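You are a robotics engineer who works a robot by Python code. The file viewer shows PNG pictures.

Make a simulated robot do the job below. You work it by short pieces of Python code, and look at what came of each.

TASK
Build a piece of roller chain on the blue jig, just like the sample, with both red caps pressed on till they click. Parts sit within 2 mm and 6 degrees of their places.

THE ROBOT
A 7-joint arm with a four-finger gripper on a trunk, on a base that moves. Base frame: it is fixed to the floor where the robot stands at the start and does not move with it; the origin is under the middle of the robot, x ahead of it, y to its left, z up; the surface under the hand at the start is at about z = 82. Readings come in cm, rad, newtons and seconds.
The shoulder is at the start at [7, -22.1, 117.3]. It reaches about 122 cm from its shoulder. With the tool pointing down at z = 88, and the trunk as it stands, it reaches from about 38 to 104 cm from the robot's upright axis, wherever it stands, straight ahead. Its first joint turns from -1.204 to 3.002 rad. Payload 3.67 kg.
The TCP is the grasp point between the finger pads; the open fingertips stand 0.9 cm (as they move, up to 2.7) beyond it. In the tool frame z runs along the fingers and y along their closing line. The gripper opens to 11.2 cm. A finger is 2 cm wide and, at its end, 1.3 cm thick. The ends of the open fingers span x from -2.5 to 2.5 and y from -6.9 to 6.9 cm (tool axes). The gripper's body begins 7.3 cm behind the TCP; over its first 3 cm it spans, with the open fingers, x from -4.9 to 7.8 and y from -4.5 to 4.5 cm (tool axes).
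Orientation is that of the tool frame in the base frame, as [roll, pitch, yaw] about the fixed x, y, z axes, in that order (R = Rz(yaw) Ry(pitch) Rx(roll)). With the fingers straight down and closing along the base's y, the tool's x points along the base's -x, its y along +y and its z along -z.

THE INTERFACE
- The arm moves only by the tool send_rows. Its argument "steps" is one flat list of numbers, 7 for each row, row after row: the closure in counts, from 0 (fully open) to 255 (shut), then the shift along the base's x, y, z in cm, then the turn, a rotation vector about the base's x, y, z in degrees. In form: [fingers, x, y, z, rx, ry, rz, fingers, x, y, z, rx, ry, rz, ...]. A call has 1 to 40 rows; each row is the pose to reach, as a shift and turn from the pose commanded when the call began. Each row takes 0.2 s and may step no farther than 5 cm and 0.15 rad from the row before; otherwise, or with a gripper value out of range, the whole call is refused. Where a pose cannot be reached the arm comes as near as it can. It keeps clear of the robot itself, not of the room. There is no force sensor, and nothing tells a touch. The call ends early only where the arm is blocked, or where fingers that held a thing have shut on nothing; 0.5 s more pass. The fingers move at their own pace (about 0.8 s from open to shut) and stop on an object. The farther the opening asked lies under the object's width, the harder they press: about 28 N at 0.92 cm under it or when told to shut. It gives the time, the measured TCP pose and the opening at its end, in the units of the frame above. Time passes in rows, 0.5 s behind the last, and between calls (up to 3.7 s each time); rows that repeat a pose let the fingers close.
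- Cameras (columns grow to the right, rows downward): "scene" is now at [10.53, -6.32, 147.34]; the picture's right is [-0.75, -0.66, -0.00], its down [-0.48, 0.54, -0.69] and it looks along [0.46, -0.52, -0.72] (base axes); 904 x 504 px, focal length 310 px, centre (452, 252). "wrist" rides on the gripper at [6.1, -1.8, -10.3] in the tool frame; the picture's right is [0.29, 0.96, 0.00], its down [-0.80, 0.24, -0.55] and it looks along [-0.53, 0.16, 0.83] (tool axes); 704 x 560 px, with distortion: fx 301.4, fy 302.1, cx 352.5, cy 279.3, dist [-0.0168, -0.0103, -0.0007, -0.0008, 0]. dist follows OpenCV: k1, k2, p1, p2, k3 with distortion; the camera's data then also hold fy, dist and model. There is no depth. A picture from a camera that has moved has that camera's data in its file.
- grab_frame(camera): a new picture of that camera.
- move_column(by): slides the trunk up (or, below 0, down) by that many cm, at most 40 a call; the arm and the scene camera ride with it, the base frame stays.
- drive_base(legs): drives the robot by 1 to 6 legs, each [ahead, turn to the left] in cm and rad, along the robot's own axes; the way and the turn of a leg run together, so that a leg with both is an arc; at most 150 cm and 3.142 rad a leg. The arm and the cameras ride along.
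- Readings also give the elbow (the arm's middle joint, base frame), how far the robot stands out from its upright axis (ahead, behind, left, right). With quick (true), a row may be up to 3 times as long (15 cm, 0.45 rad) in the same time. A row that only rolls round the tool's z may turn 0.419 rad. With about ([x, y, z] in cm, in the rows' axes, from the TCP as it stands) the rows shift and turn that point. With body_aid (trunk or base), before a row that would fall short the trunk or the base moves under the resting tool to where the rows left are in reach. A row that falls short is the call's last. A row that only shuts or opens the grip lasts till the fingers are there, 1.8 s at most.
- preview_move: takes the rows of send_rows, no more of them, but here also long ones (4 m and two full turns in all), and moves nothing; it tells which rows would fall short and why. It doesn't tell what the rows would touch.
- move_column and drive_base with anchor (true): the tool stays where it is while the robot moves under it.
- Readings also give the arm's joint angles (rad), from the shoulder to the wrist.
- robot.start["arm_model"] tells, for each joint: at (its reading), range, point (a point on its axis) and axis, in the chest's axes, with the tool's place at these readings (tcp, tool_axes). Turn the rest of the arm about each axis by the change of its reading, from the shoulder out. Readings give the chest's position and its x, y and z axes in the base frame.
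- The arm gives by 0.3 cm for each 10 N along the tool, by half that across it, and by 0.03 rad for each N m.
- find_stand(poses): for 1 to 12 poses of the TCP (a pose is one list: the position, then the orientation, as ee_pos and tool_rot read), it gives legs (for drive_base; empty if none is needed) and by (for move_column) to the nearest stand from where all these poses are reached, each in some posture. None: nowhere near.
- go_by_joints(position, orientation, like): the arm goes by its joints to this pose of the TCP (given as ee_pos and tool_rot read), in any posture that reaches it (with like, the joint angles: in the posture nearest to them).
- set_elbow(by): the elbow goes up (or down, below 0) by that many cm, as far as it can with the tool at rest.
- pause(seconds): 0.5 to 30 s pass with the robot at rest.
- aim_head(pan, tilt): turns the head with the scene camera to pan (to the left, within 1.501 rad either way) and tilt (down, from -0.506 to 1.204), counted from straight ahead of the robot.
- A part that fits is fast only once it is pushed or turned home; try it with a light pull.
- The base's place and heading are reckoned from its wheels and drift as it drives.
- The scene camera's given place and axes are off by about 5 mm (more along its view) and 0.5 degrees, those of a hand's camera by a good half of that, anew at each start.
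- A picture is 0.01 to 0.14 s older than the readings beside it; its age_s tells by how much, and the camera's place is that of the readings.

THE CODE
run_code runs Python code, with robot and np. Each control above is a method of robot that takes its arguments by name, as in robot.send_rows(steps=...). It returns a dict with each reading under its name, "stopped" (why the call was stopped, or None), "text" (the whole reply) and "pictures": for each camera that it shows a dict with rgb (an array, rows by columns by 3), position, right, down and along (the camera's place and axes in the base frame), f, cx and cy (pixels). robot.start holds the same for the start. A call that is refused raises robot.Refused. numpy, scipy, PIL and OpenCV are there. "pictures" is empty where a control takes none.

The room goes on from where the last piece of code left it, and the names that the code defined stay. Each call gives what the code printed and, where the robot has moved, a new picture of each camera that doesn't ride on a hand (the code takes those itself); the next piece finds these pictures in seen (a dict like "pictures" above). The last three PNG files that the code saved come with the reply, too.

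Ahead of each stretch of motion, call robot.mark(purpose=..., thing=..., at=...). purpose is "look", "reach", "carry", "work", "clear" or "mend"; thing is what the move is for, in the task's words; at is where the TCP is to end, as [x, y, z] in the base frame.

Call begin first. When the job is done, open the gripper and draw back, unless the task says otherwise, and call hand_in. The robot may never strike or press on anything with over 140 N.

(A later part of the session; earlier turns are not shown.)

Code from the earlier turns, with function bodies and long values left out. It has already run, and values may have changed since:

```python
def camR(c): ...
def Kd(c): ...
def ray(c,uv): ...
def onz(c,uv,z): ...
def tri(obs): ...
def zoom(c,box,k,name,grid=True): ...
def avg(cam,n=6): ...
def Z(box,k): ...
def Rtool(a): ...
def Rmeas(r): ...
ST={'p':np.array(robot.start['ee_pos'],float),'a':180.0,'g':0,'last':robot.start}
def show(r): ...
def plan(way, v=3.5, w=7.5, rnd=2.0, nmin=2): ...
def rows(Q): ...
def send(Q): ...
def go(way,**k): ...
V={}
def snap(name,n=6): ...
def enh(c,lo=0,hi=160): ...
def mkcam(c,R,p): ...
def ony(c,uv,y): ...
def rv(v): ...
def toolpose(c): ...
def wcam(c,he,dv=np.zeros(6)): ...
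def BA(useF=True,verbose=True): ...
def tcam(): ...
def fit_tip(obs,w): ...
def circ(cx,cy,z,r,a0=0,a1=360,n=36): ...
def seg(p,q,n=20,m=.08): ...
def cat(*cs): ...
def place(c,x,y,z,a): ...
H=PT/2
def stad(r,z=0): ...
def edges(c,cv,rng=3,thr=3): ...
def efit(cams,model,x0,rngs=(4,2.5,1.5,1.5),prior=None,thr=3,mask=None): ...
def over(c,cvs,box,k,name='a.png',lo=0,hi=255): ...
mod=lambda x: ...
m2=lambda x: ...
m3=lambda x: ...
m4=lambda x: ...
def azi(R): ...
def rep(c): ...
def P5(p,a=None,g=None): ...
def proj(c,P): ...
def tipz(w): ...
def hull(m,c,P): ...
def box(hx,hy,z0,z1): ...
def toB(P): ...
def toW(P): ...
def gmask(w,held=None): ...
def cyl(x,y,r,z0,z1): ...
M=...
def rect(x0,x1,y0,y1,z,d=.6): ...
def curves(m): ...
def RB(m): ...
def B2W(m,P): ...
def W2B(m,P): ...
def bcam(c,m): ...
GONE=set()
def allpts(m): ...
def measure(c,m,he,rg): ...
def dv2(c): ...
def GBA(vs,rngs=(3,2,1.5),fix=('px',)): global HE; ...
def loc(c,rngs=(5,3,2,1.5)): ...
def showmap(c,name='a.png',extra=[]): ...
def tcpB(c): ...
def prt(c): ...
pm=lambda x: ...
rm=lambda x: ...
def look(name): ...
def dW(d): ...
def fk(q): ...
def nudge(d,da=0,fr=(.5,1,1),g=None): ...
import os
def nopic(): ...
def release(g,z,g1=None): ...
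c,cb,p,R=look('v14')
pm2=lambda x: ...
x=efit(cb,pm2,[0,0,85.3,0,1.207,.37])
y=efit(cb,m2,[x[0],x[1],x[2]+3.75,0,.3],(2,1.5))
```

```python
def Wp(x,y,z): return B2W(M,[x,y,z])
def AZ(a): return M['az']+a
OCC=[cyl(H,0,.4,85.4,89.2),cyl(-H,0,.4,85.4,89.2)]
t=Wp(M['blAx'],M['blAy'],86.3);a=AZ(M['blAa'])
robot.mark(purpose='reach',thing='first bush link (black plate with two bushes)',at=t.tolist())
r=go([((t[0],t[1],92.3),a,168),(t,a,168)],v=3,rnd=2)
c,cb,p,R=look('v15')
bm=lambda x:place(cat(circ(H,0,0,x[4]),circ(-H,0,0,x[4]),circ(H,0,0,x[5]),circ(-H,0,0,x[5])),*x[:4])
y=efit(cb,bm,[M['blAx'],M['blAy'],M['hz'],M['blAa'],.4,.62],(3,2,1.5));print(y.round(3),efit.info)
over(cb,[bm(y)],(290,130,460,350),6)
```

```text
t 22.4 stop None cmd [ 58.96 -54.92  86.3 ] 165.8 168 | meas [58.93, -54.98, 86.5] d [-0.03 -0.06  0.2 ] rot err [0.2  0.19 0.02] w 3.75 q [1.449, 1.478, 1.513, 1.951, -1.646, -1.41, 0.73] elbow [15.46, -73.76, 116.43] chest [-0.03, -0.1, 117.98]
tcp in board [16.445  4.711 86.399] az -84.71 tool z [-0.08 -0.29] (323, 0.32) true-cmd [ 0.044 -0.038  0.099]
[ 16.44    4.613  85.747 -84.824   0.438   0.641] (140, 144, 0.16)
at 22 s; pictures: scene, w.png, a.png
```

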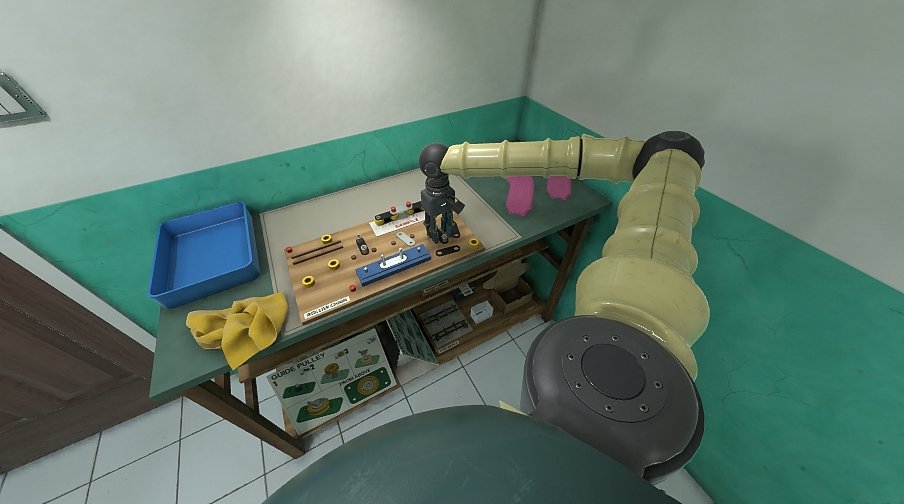

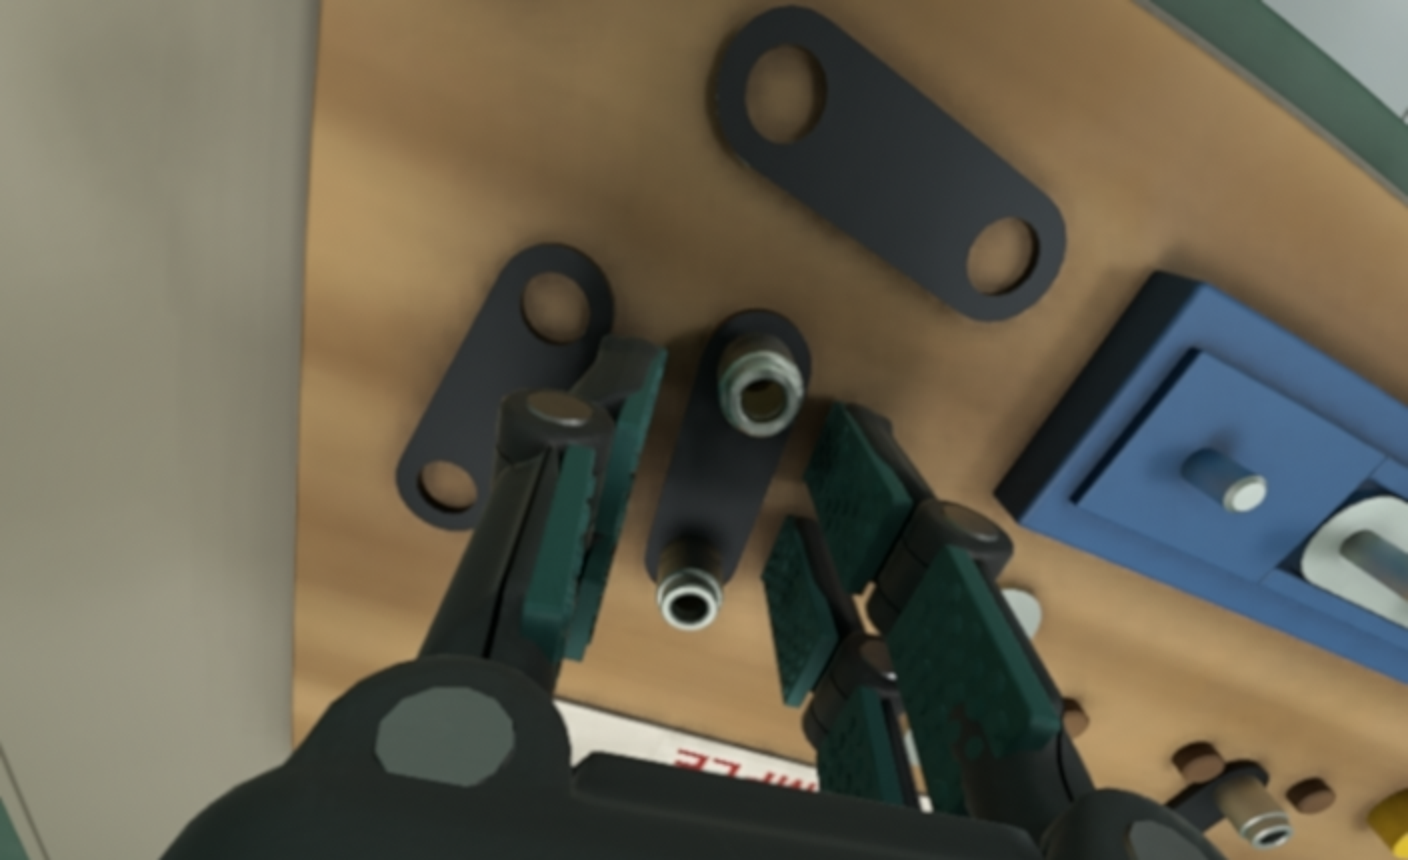

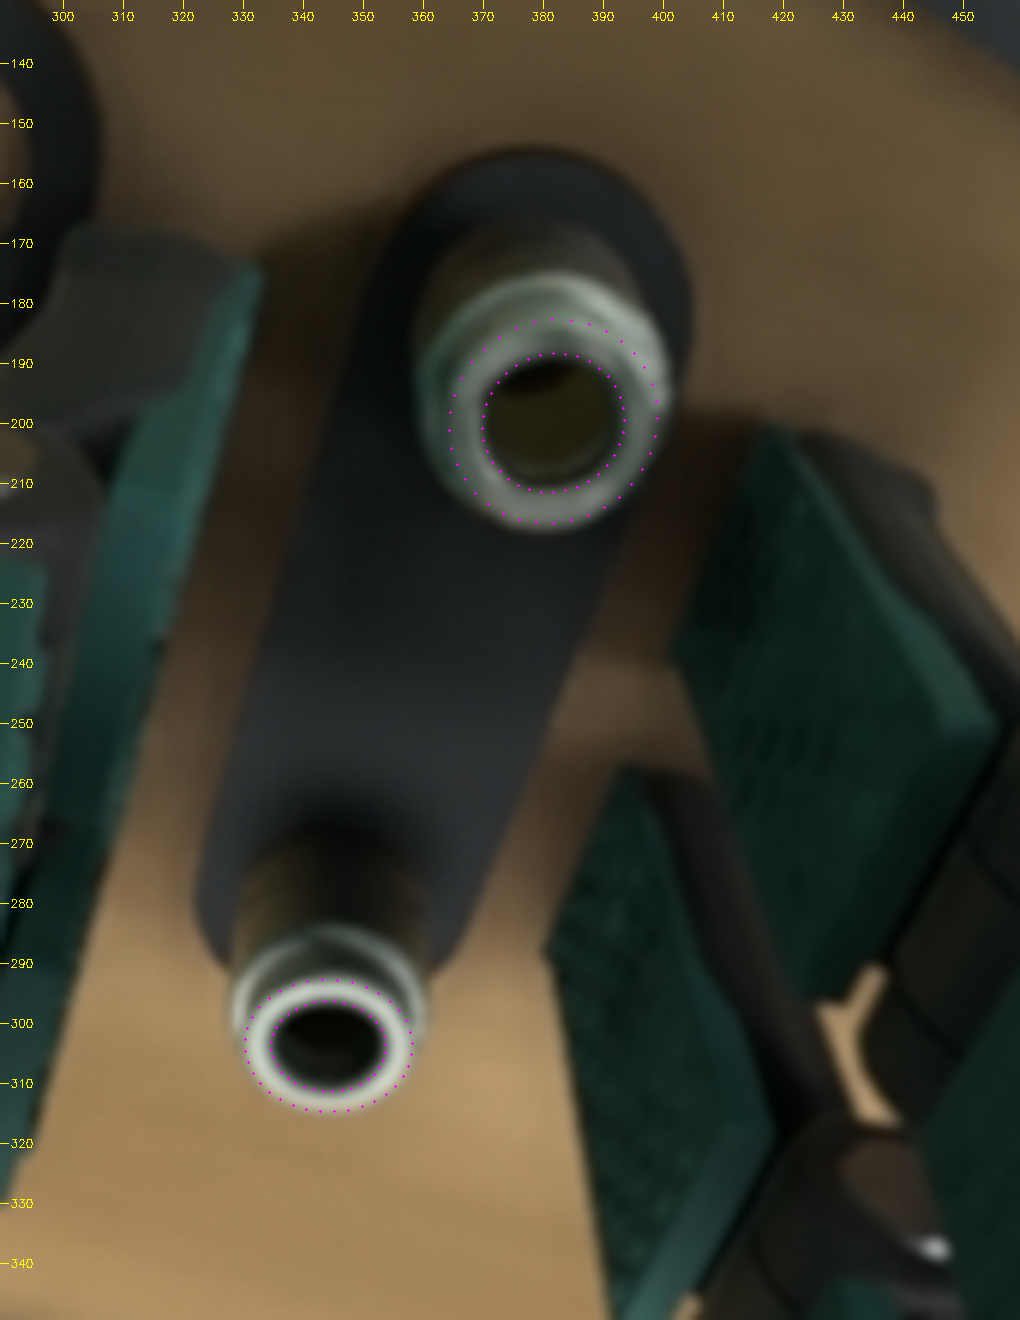

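```python
M['hi']=.43
KEY=['v0','v1','v2','v3','v4','v6','v14','v15']
GBA(KEY);print({k:round(float(x),3) for k,x in M.items()})
cb=loc(c);p,R=prt(c)
y=efit(cb,bm,[M['blAx'],M['blAy'],M['hz'],M['blAa'],.44,.64],(3,2,1.5));print(y.round(3),efit.info)
def grasp(d,g,g1=None):
    p=ST['p']+dW(d);return send([P5(p,g=(ST['g']+12 if g1 is None else g1)),P5(p,g=(ST['g']+g)/2),P5(p,g=g)])
r=grasp([0,-.05,-.14],232)
GONE.add('blA');HELD=[np.r_[cyl(H,0,1.22,2.5,2.9),cyl(-H,0,1.22,2.5,2.9)],cyl(-H,0,.8,.5,2.5)]
c,cb,p,R=look('v16')
y=efit(cb,bm,[M['blAx'],M['blAy'],M['hz'],M['blAa'],.44,.64],(3,2,1.5));print(y.round(3),efit.info,'in tool',(R.T@(y[:3]-p)).round(3))
```

```text
HE [-0.04  -0.254  0.023 -0.085 -0.316  0.156] sd [0.024 0.018 0.042 0.034 0.035 0.073] med res px 0.15431649237403244
{'x0': 60.077, 'y0': -37.884, 'az': 250.453, 'tx': 0.015, 'ty': 0.012, 'jx': 9.994, 'jy': 2.784, 'jz': 84.846, 'bx0': 3.838, 'bx1': 9.394, 'by': 1.748, 'bz': 85.337, 'pz': 86.756, 'pr': 0.298, 'px': 7.62, 'dx': 0.02, 'dp': 5.969, 'dy': 8.476, 'dz': 84.018, 'dr': 0.692, 'cx0': -0.527, 'cx1': 20.472, 'cy0': 13.628, 'cy1': 21.049, 'cz': 83.564, 'ex0': -25.931, 'ex1': 25.896, 'ey0': -5.961, 'ey1': 21.933, 'ez': 83.307, 'rz': 84.76, 'ro': 1.416, 'ri': 0.832, 'kz': 84.539, 'kr': 0.741, 'hz': 85.636, 'ho': 0.6, 'hi': 0.411, 'iz': 83.681, 'oz': 83.751, 'ir': 0.695, 'orr': 0.406, 'sr': 1.206, 'rollRx': 23.359, 'rollRy': -3.613, 'rollMx': -14.566, 'rollMy': 7.89, 'rollLx': -21.856, 'rollLy': 5.145, 'rollFx': -13.953, 'rollFy': 19.029, 'capNx': -12.357, 'capNy': -2.409, 'capFx': -24.495, 'capFy': 20.12, 'ipAx': 15.605, 'ipAy': -2.055, 'ipAa': -367.822, 'ipBx': 21.651, 'ipBy': 4.947, 'ipBa': -106.056, 'opx': 6.8, 'opy': 8.423, 'opa': -73.908, 'blAx': 16.417, 'blAy': 4.656, 'blAa': -84.577, 'blBx': -5.487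, 'blBy': 11.679, 'blBa': -90.821}
tcp in board [16.452  4.692 86.394] az -84.76 tool z [-0.12 -0.26] (325, 0.16) true-cmd [ 0.03  -0.034  0.095]
[ 16.441   4.608  85.729 -84.821   0.438   0.641] (140, 144, 0.16)
t 23.4 stop None cmd [ 58.92 -54.91  86.16] 165.8 232 | meas [58.98, -54.87, 86.19] d [0.06 0.04 0.03] rot err [0.31 0.16 0.02] w 2.39 q [1.449, 1.48, 1.51, 1.953, -1.646, -1.407, 0.73] elbow [15.46, -73.54, 116.67] chest [-0.03, -0.09, 117.98]
tcp in board [16.464  4.582 86.251] az -84.73 tool z [-0.18 -0.23] (292, 0.15) true-cmd [-0.031 -0.024  0.092]
[ 16.457   4.591  85.733 -84.766   0.434   0.644] (139, 144, 0.17) in tool [-0.012  0.004  0.518]
at 23 s; pictures: scene, w.png
```

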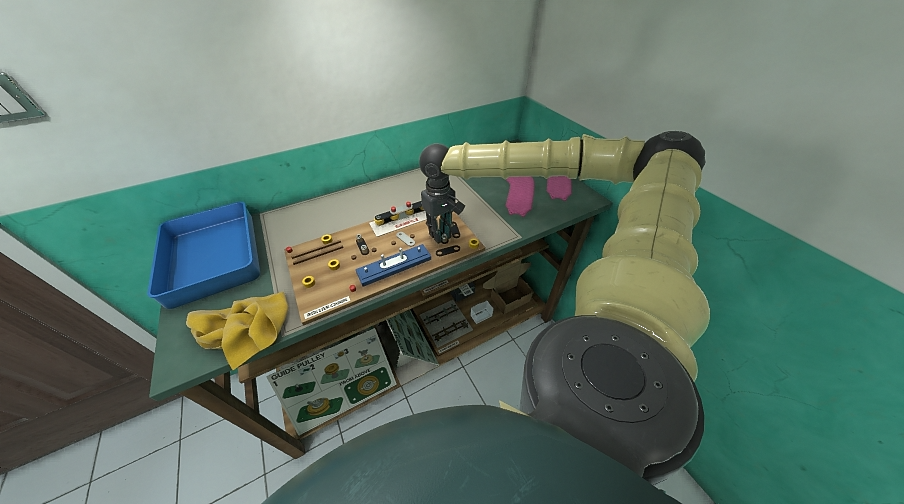

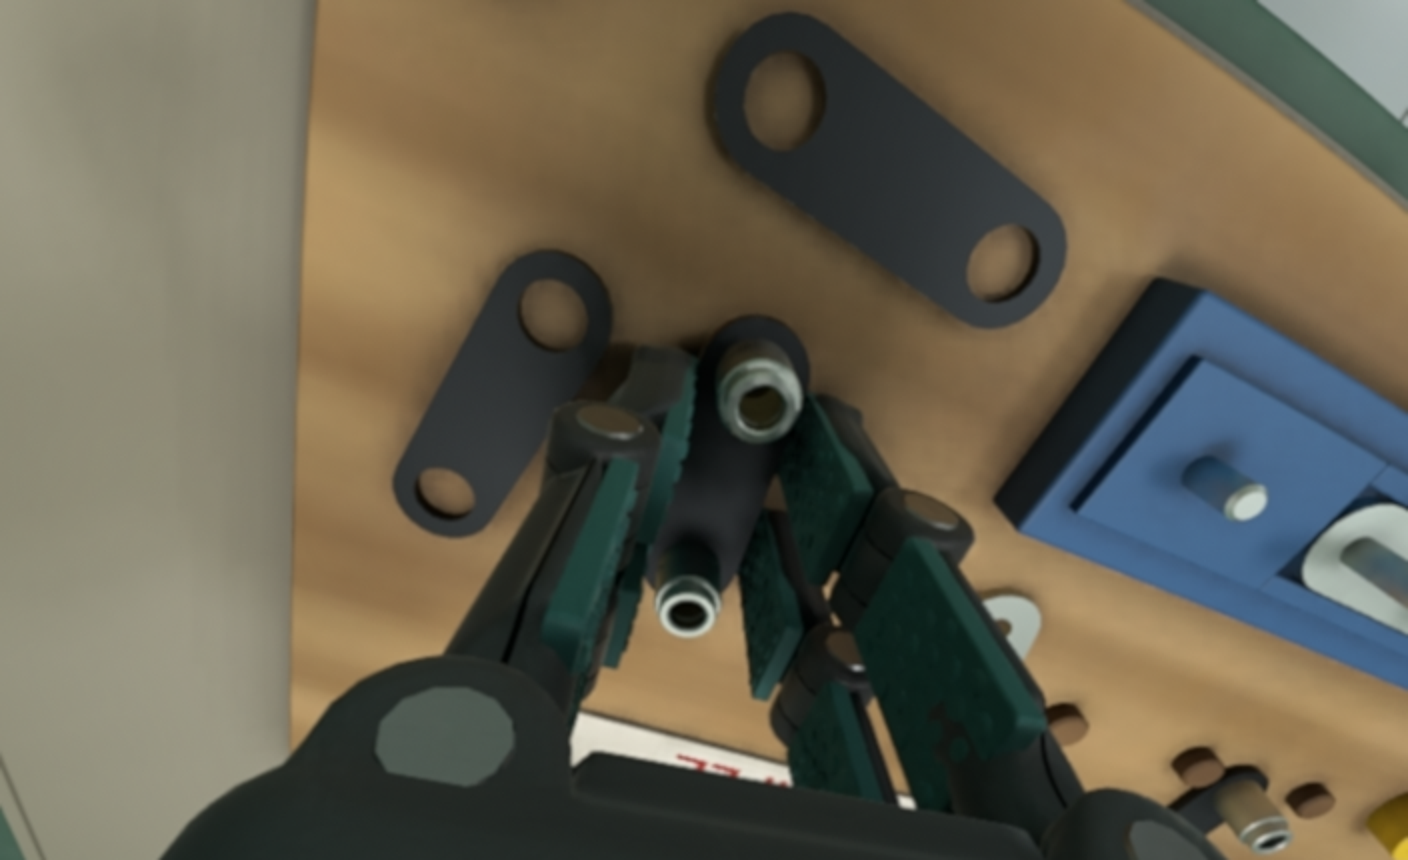

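```python
print('blB',efit([loc(V[v]) for v in('v6','v14','v13')],bm,[M['blBx'],M['blBy'],M['hz'],M['blBa'],.44,.64],(2,1.5)).round(3),efit.info)
print('blA',efit([loc(V[v]) for v in('v1','v15')],bm,[M['blAx'],M['blAy'],M['hz'],M['blAa'],.44,.64],(2,1.5)).round(3),efit.info)
t=Wp(5.1,0,92.4);p=ST['p'].copy()
robot.mark(purpose='carry',thing='first bush link onto a pin and the jig peg',at=Wp(5.1,0,88.3).tolist())
r=go([((p[0],p[1],91.5),ST['a'],232),((t[0],t[1],94.2),AZ(0),232),(t,AZ(0),232)],v=3,rnd=1.2)
c,cb,p,R=look('v17')
y=efit(cb,bm,[p[0],p[1],p[2]-.52,0,.44,.64],(3,2,1.5));print(y.round(3),efit.info,'in tool',(R.T@(y[:3]-p)).round(3))
over(cb,[bm(y),m2([-.03,.02,89.13,0,.3]),pm2([-.04,.02,85.37,0,1.21,.38])],(280,130,450,390),5)
```

```text
blB [ -5.503  11.694  85.612 -90.836   0.414   0.65 ] (392, 432, 0.23)
blA [ 16.432   4.624  85.705 -84.787   0.431   0.643] (263, 288, 0.31)
t 27.1 stop None cmd [ 58.37 -42.69  92.4 ] 250.45 232 | meas [58.26, -42.56, 92.4] d [-0.11  0.13  0.  ] rot err [-0.1   0.07 -0.  ] w 2.39 q [1.482, 1.374, 1.6, 2.122, -1.618, -1.532, -0.48] elbow [20.75, -72.17, 116.49] chest [-0.03, -0.09, 117.96]
tcp in board [ 5.027 -0.072 92.428] az -0.08 tool z [0.08 0.  ] (396, 0.17) true-cmd [-0.044  0.093  0.028]
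[ 4.987 -0.076 91.896 -0.013  0.458  0.636] (144, 144, 0.19) in tool [-0.041  0.004  0.532]
at 27 s; pictures: scene, w.png, a.png
```

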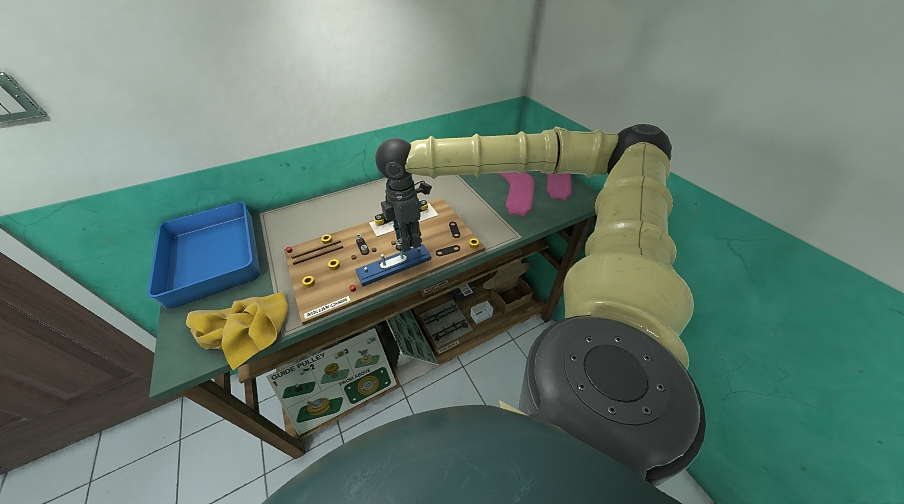

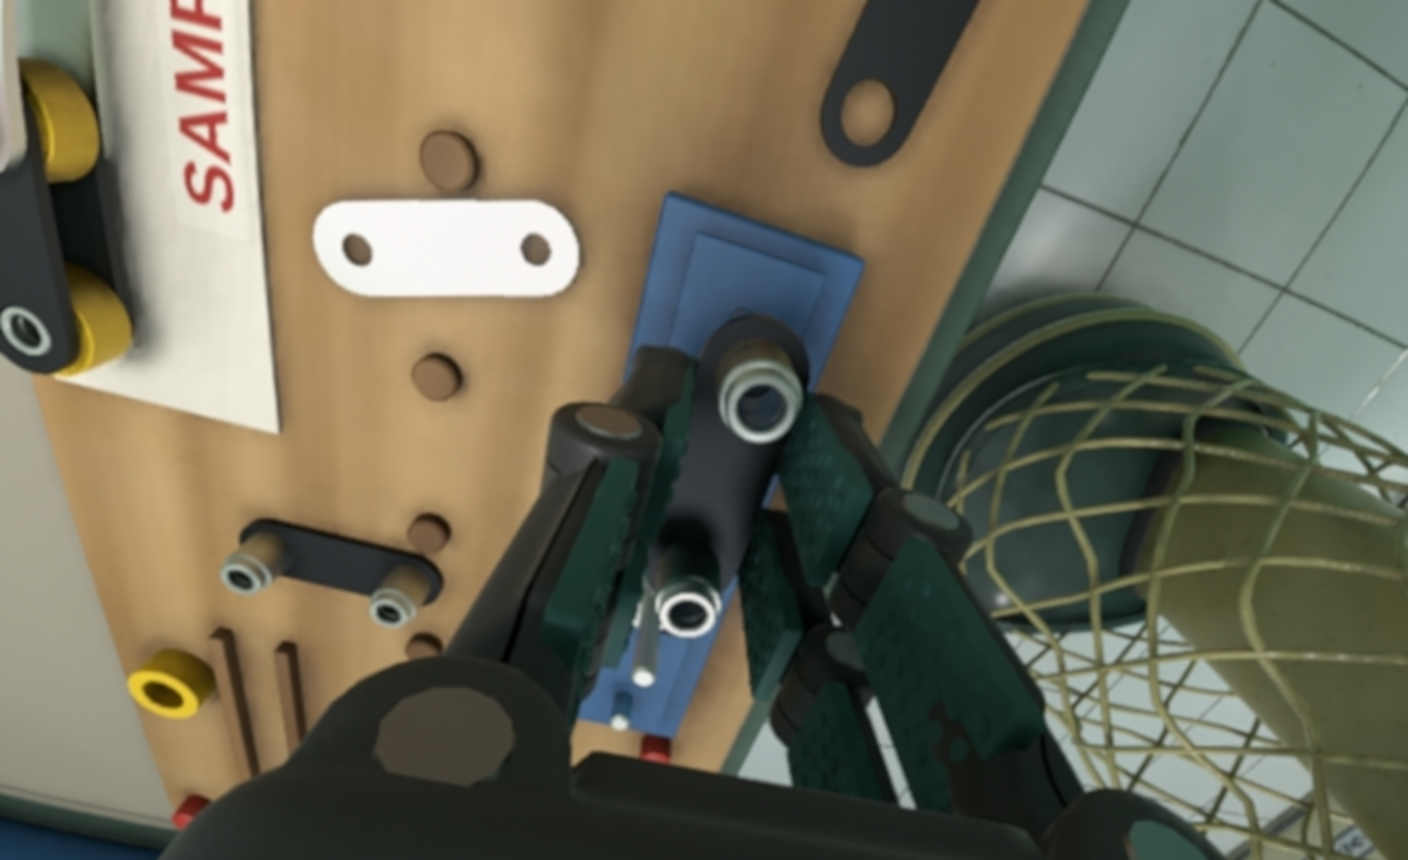

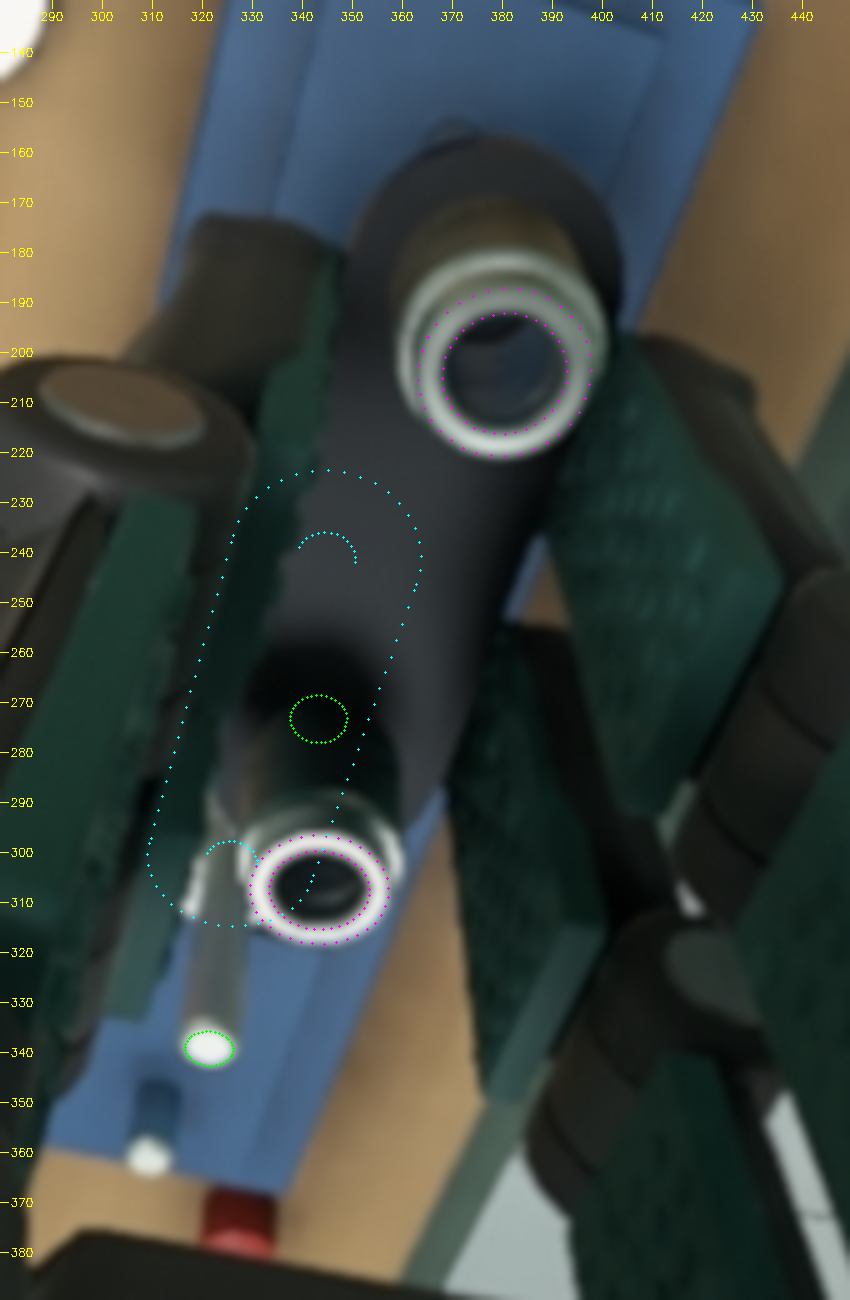

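```python
r=nudge([.08,.085,-.22],fr=(.35,.75,1,1))
c,cb,p,R=look('v18')
y=efit(cb,bm,[p[0],p[1],p[2]-.52,0,.44,.64],(3,2,1.5));print(y.round(3),efit.info,'in tool',(R.T@(y[:3]-p)).round(3));nopic()
```

```text
t 27.9 stop None cmd [ 58.42 -42.79  92.18] 250.45 232 | meas [58.24, -42.69, 92.2] d [-0.18  0.1   0.02] rot err [-0.12  0.01 -0.12] w 2.39 q [1.48, 1.375, 1.599, 2.122, -1.62, -1.529, -0.48] elbow [20.45, -72.47, 116.38] chest [-0.04, -0.09, 117.96]
tcp in board [ 5.127 -0.061 92.275] az -0.14 tool z [ 0.09 -0.  ] (394, 0.17) true-cmd [-0.12   0.099  0.095]
[ 5.088 -0.064 91.747 -0.08   0.457  0.636] (142, 144, 0.16) in tool [-0.04   0.003  0.527]
at 28 s; pictures: scene
```

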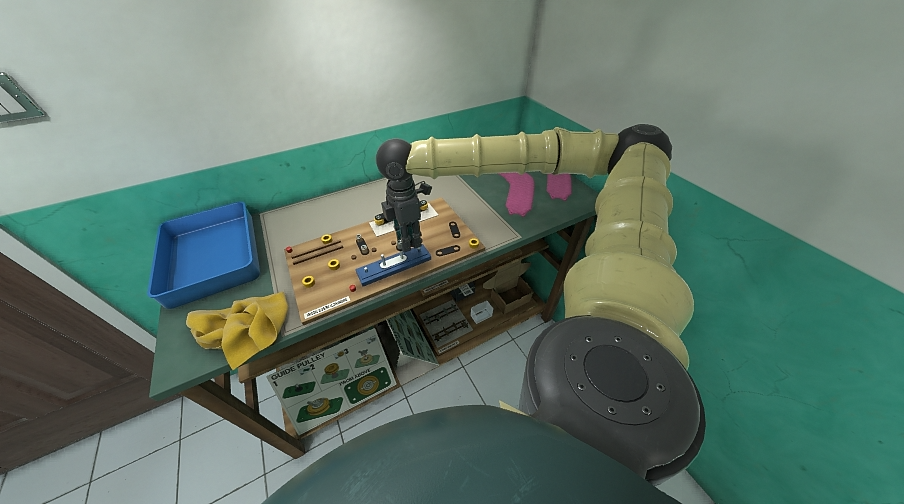

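```python
def sink(dxy,dzs,da=0,fr=None):
    p0=ST['p'].copy();a0=ST['a'];fr=fr or [1]*len(dzs)
    return send([P5(p0+dW([dxy[0]*f,dxy[1]*f,-dz]),a0+da*f) for dz,f in zip(dzs,fr)])
r=sink([-.02,.06],[.08,.25,.5,.8,.9],.08)
c,cb,p,R=look('v19')
y=efit(cb,bm,[p[0],p[1],p[2]-.52,0,.44,.64],(3,2,1.5));print(y.round(3),efit.info,'in tool',(R.T@(y[:3]-p)).round(3));nopic()
over(cb,[bm(y),m2([-.03,.02,89.13,0,.3])],(280,130,450,390),4)
```

```text
t 29.1 stop None cmd [ 58.48 -42.8   91.28] 250.53 232 | meas [58.49, -42.81, 91.34] d [ 0.01 -0.01  0.06] rot err [-0.06  0.18 -0.14] w 2.39 q [1.473, 1.374, 1.587, 2.115, -1.63, -1.515, -0.483] elbow [20.53, -72.37, 116.71] chest [-0.04, -0.1, 117.95]
tcp in board [ 5.195  0.138 91.374] az -0.12 tool z [ 0.08 -0.09] (357, 0.16) true-cmd [-0.018 -0.031  0.094]
[ 5.156  0.133 90.84  -0.028  0.456  0.637] (139, 144, 0.18) in tool [-0.04   0.005  0.533]
at 29 s; pictures: scene, a.png
```

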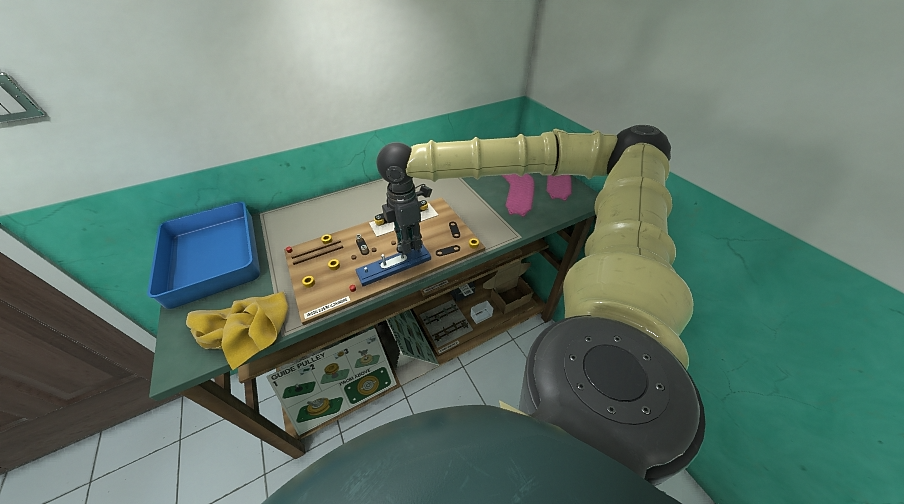

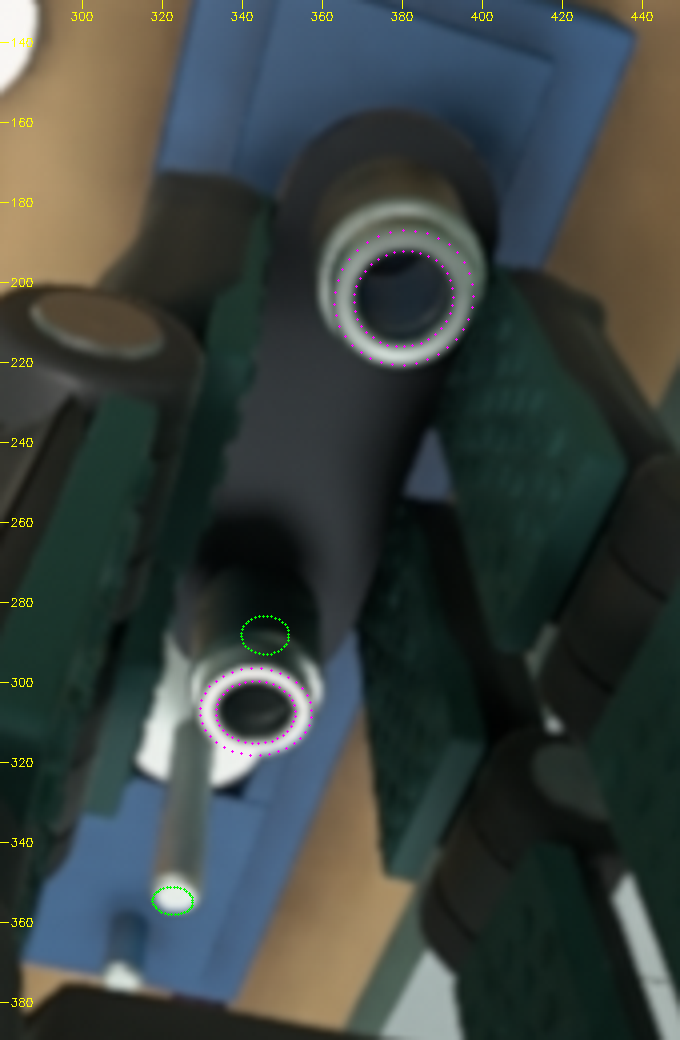

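```python
r=sink([-.06,-.11],[.3,.8,1.3,1.5],.05,[.5,.9,1,1])
c,cb,p,R=look('v20')
y=efit(cb,bm,[p[0],p[1],p[2]-.52,0,.44,.64],(3,2,1.5));print(y.round(3),efit.info,'in tool',(R.T@(y[:3]-p)).round(3));nopic()
over(cb,[bm(y),m2([-.03,.02,89.13,0,.3])],(280,130,450,410),4)
```

```text
t 30.2 stop None cmd [ 58.4  -42.7   89.78] 250.58 232 | meas [58.4, -42.69, 89.97] d [-0.    0.01  0.19] rot err [-0.05  0.04 -0.3 ] w 2.39 q [1.463, 1.37, 1.567, 2.117, -1.648, -1.491, -0.478] elbow [20.77, -72.2, 116.26] chest [-0.02, -0.1, 117.96]
tcp in board [ 5.056 -0.034 89.902] az -0.16 tool z [ 0.06 -0.07] (341, 0.16) true-cmd [-0.049  0.065  0.122]
[ 4.999 -0.047 89.317 -0.087  0.458  0.636] (129, 144, 0.19) in tool [-0.058  0.013  0.585]
at 30 s; pictures: scene, a.png
```

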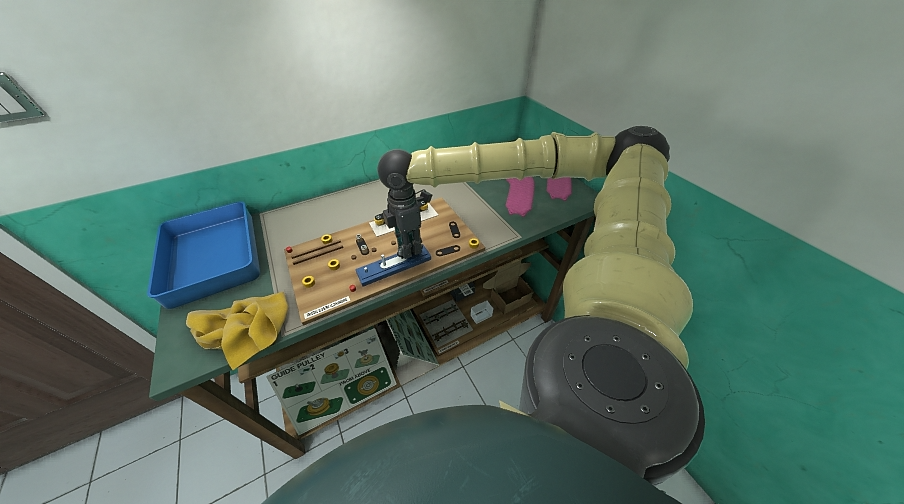

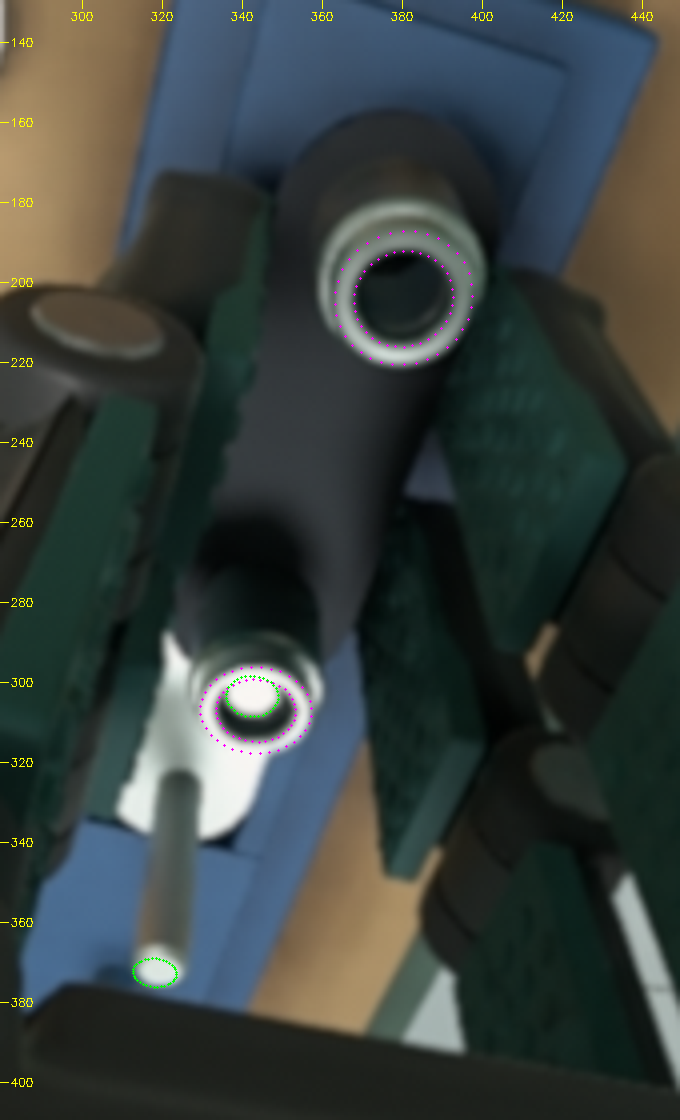

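```python
r=sink([.04,.03],[.15,.4,.9,1.4,1.6],.05)
c,cb,p,R=look('v21')
y=efit(cb,bm,[p[0],p[1],p[2]-.52,0,.44,.64],(3,2,1.5));print(y.round(3),efit.info,'in tool',(R.T@(y[:3]-p)).round(3));nopic()
over(cb,[bm(y),m2([-.03,.02,89.13,0,.3])],(280,130,450,410),4)
```

```text
t 31.5 stop None cmd [ 58.42 -42.75  88.18] 250.63 232 | meas [58.39, -42.68, 88.37] d [-0.03  0.07  0.19] rot err [0.01 0.03 0.16] w 2.39 q [1.45, 1.368, 1.546, 2.108, -1.665, -1.463, -0.489] elbow [21.17, -72.34, 116.24] chest [-0.05, -0.09, 117.96]
tcp in board [ 5.144  0.04  88.307] az 0.31 tool z [ 0.04 -0.1 ] (326, 0.18) true-cmd [-0.024  0.005  0.127]
[ 5.114  0.04  87.795  0.393  0.464  0.637] (135, 144, 0.19) in tool [-0.03  -0.001  0.512]
at 31 s; pictures: scene, a.png
```

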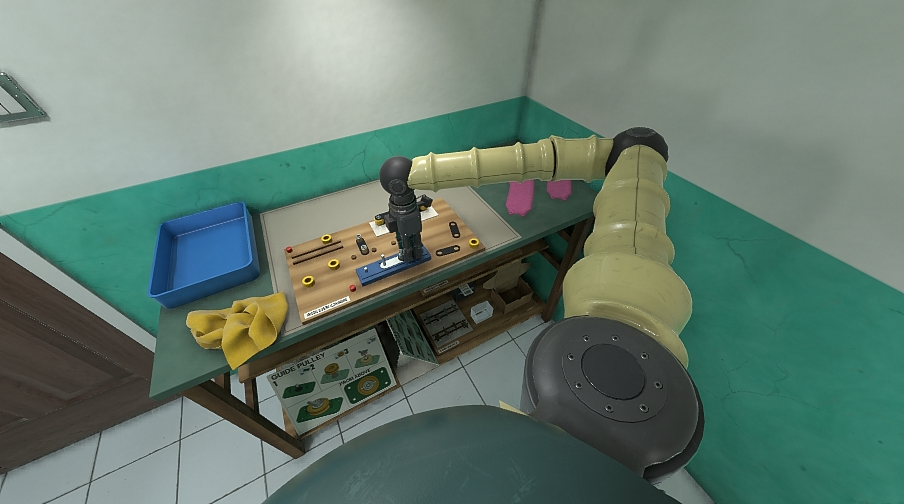

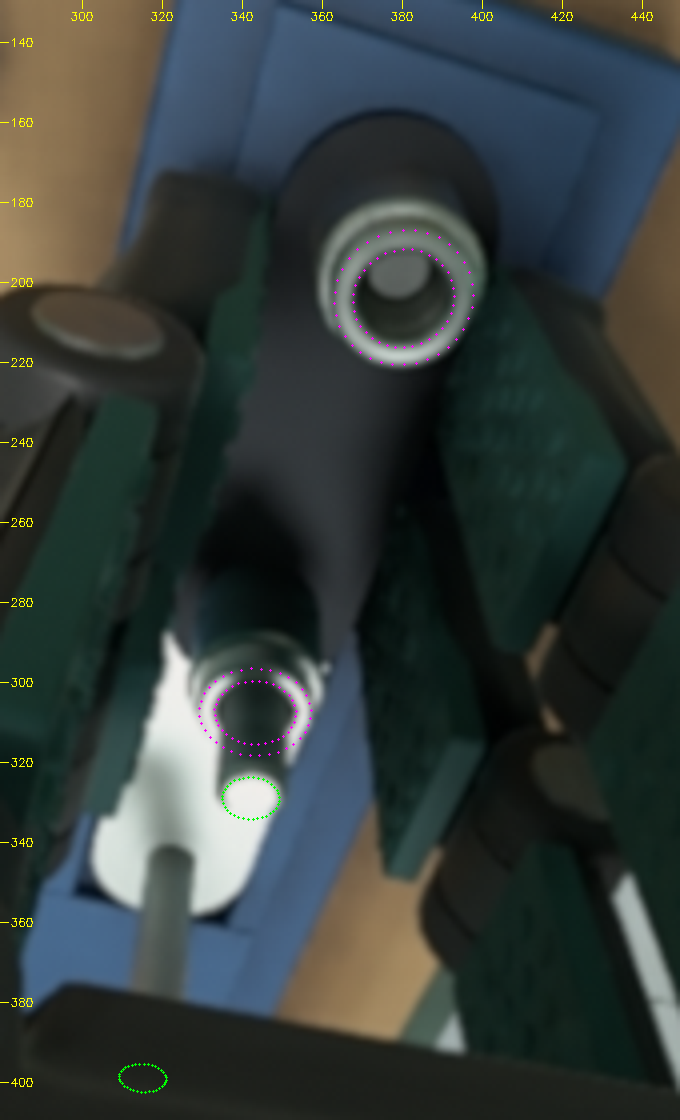

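```python
robot.mark(purpose='clear',thing='first bush link on the blue jig',at=[*ST['p'][:2],92.8])
r=release(168,92.8,190);HELD=None
GONE|={'pegR'}
def linkocc(x): return [np.r_[cyl(x+H,0,1.25,85.3,85.8),cyl(x-H,0,1.25,85.3,85.8)],cyl(x+H,0,.8,85.8,87.8),cyl(x-H,0,.8,85.8,87.8)]
OCC+=linkocc(5.08)
c,cb,p,R=look('v22')
y=efit(cb,bm,[5.08,0,87.75,0,.44,.64],(3,2,1.5));print(y.round(3),efit.info)
over(cb,[bm(y),m2([-.03,.02,89.13,0,.3])],(280,110,450,380),4)
t=Wp(M['blBx'],M['blBy']+.38,86.3);a=AZ(M['blBa'])
robot.mark(purpose='reach',thing='second bush link',at=t.tolist())
r=go([((t[0],t[1],92.8),a,168),(t,a,168)],v=3,rnd=2)
c,cb,p,R=look('v23')
y=efit(cb,bm,[M['blBx'],M['blBy'],85.7,M['blBa'],.44,.64],(3,2,1.5));print(y.round(3),efit.info,'in tool',(R.T@(y[:3]-p)).round(3))
```

```text
t 33.4 stop None cmd [ 58.42 -42.75  92.8 ] 250.63 168 | meas [58.55, -42.67, 92.86] d [0.13 0.08 0.06] rot err [ 0.12 -0.01  0.05] w 3.77 q [1.471, 1.375, 1.621, 2.119, -1.611, -1.541, -0.49] elbow [20.69, -72.25, 116.6] chest [-0.04, -0.1, 118.01]
tcp in board [ 5.121  0.064 92.928] az 0.26 tool z [-0.07 -0.1 ] (449, 0.19) true-cmd [0.005 0.018 0.127]
[ 5.084  0.03  87.702  0.199  0.452  0.638] (132, 144, 0.22)
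t 37.3 stop None cmd [ 73.28 -36.75  86.3 ] 159.63 168 | meas [73.48, -36.69, 86.45] d [0.2  0.06 0.15] rot err [-0.01  0.25  0.34] w 3.77 q [1.403, 1.056, 1.604, 1.78, -1.674, -1.482, 1.077] elbow [35.22, -65.7, 113.58] chest [0.13, -0.14, 118.05]
tcp in board [-5.609 12.139 86.36 ] az -90.5 tool z [ 0.12 -0.24] (232, 0.17) true-cmd [0.116 0.088 0.06 ]
[ -5.457  11.657  85.699 -90.987   0.438   0.642] (140, 144, 0.16) in tool [ 0.478 -0.155  0.663]
at 37 s; pictures: scene, a.png, w.png
```

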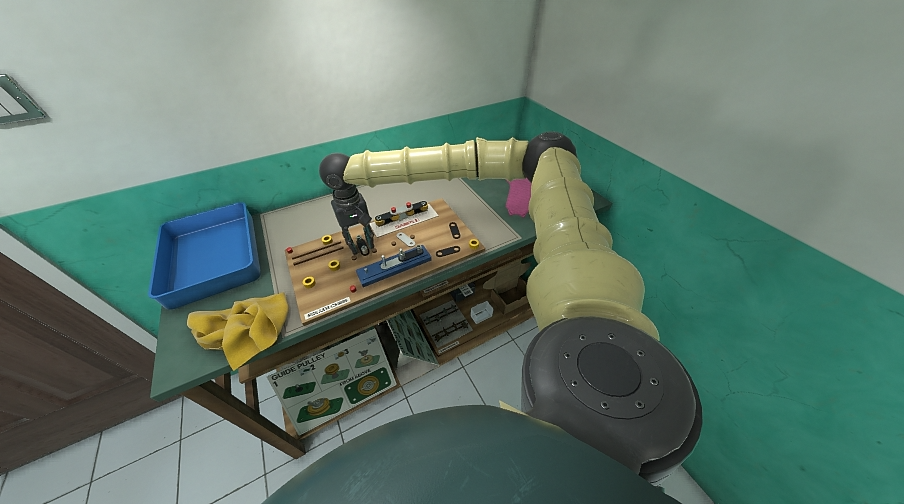

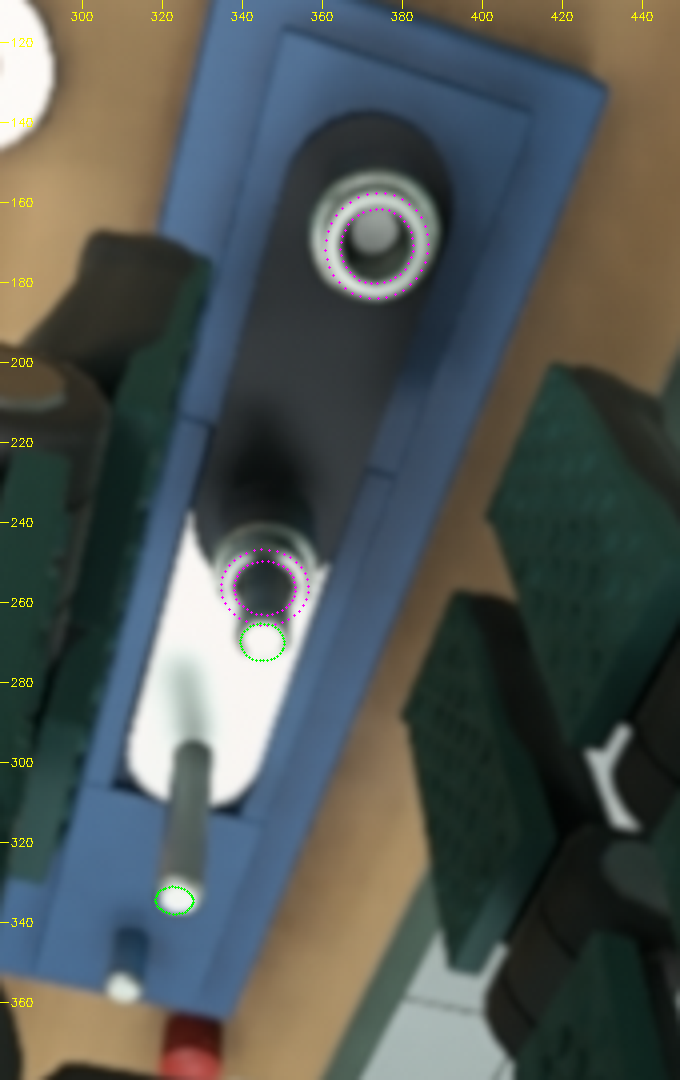

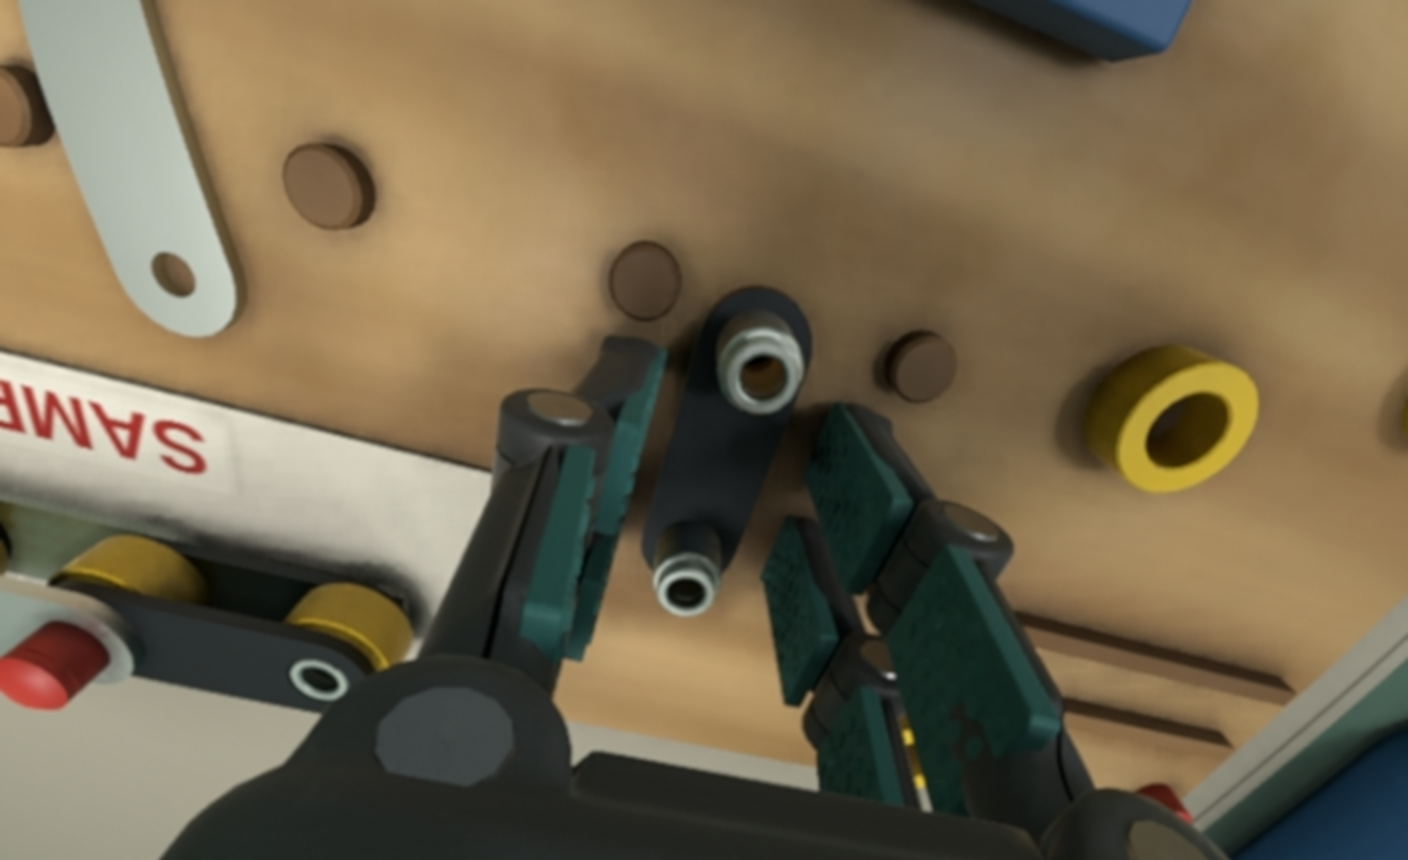

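```python
KEY+=['v22','v23']
r=grasp([.1,-.1,-.11],232)
GONE.add('blB');HELD=[np.r_[cyl(H+.35,0,1.22,2.5,2.9),cyl(-H+.35,0,1.22,2.5,2.9)],cyl(-H+.35,0,.8,.5,2.5)]
c,cb,p,R=look('v24')
y=efit(cb,bm,[M['blBx'],M['blBy'],85.7,M['blBa'],.44,.64],(3,2,1.5));it=R.T@(y[:3]-p);print(y.round(3),efit.info,'in tool',it.round(3))
assert 2.25<r['gripper_width']<2.55
print('pins',efit(loc(V['v22']),m2,[-.03,.02,89.13,0,.3],(2,1.5),prior=[1,1,.01,5,1]).round(3))
t=Wp(-5.1-it[0]+.05,0.02,92.3);p=ST['p'].copy()
robot.mark(purpose='carry',thing='second bush link onto the other pin and jig peg',at=[t[0],t[1],88.3])
r=go([((p[0],p[1],92.5),ST['a'],232),((t[0],t[1],94.2),AZ(0),232),(t,AZ(0),232)],v=3,rnd=1.2)
c,cb,p,R=look('v25')
y=efit(cb,bm,[p[0]+it[0],p[1],p[2]-it[2],0,.44,.64],(3,2,1.5));print(y.round(3),efit.info,'in tool',(R.T@(y[:3]-p)).round(3))
print('pinR',efit(cb,m4,[H-.03,.02,89.13,.3],(2,1.5),prior=[1,1,.01,1]).round(3),efit.info)
over(cb,[bm(y),m2([-.03,.02,89.13,0,.3])],(280,0,480,390),3)
```

```text
t 38.0 stop None cmd [ 73.15 -36.81  86.19] 159.63 232 | meas [73.12, -36.86, 86.21] d [-0.03 -0.05  0.02] rot err [-0.01  0.25 -0.23] w 2.4 q [1.401, 1.061, 1.602, 1.784, -1.674, -1.478, 1.086] elbow [35.11, -65.62, 113.01] chest [0.11, -0.12, 118.05]
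tcp in board [-5.43  11.966 86.276] az -91.03 tool z [ 0.05 -0.21] (191, 0.18) true-cmd [0.022 0.038 0.086]
[ -5.431  11.611  85.737 -91.142   0.44    0.645] (141, 144, 0.18) in tool [ 0.353 -0.005  0.54 ]
pins [ 0.046 -0.003 89.128  0.583  0.267]
t 41.8 stop None cmd [ 61.9 -32.8  92.3] 250.45 232 | meas [61.91, -32.67, 92.48] d [0.01 0.13 0.18] rot err [ 0.22  0.26 -0.  ] w 2.4 q [1.485, 1.178, 1.602, 2.105, -1.62, -1.548, -0.304] elbow [30.3, -68.76, 115.99] chest [-0.01, -0.13, 117.92]
tcp in board [-5.47  -0.041 92.486] az 0.0 tool z [-0.03 -0.32] (195, 0.18) true-cmd [-0.035  0.084  0.186]
[-5.137 -0.039 91.939 -0.006  0.447  0.637] (142, 144, 0.18) in tool [ 0.334 -0.005  0.547]
pinR [ 2.505  0.004 89.13   0.292] (36, 36, 0.06)
at 42 s; pictures: scene, w.png, a.png
```

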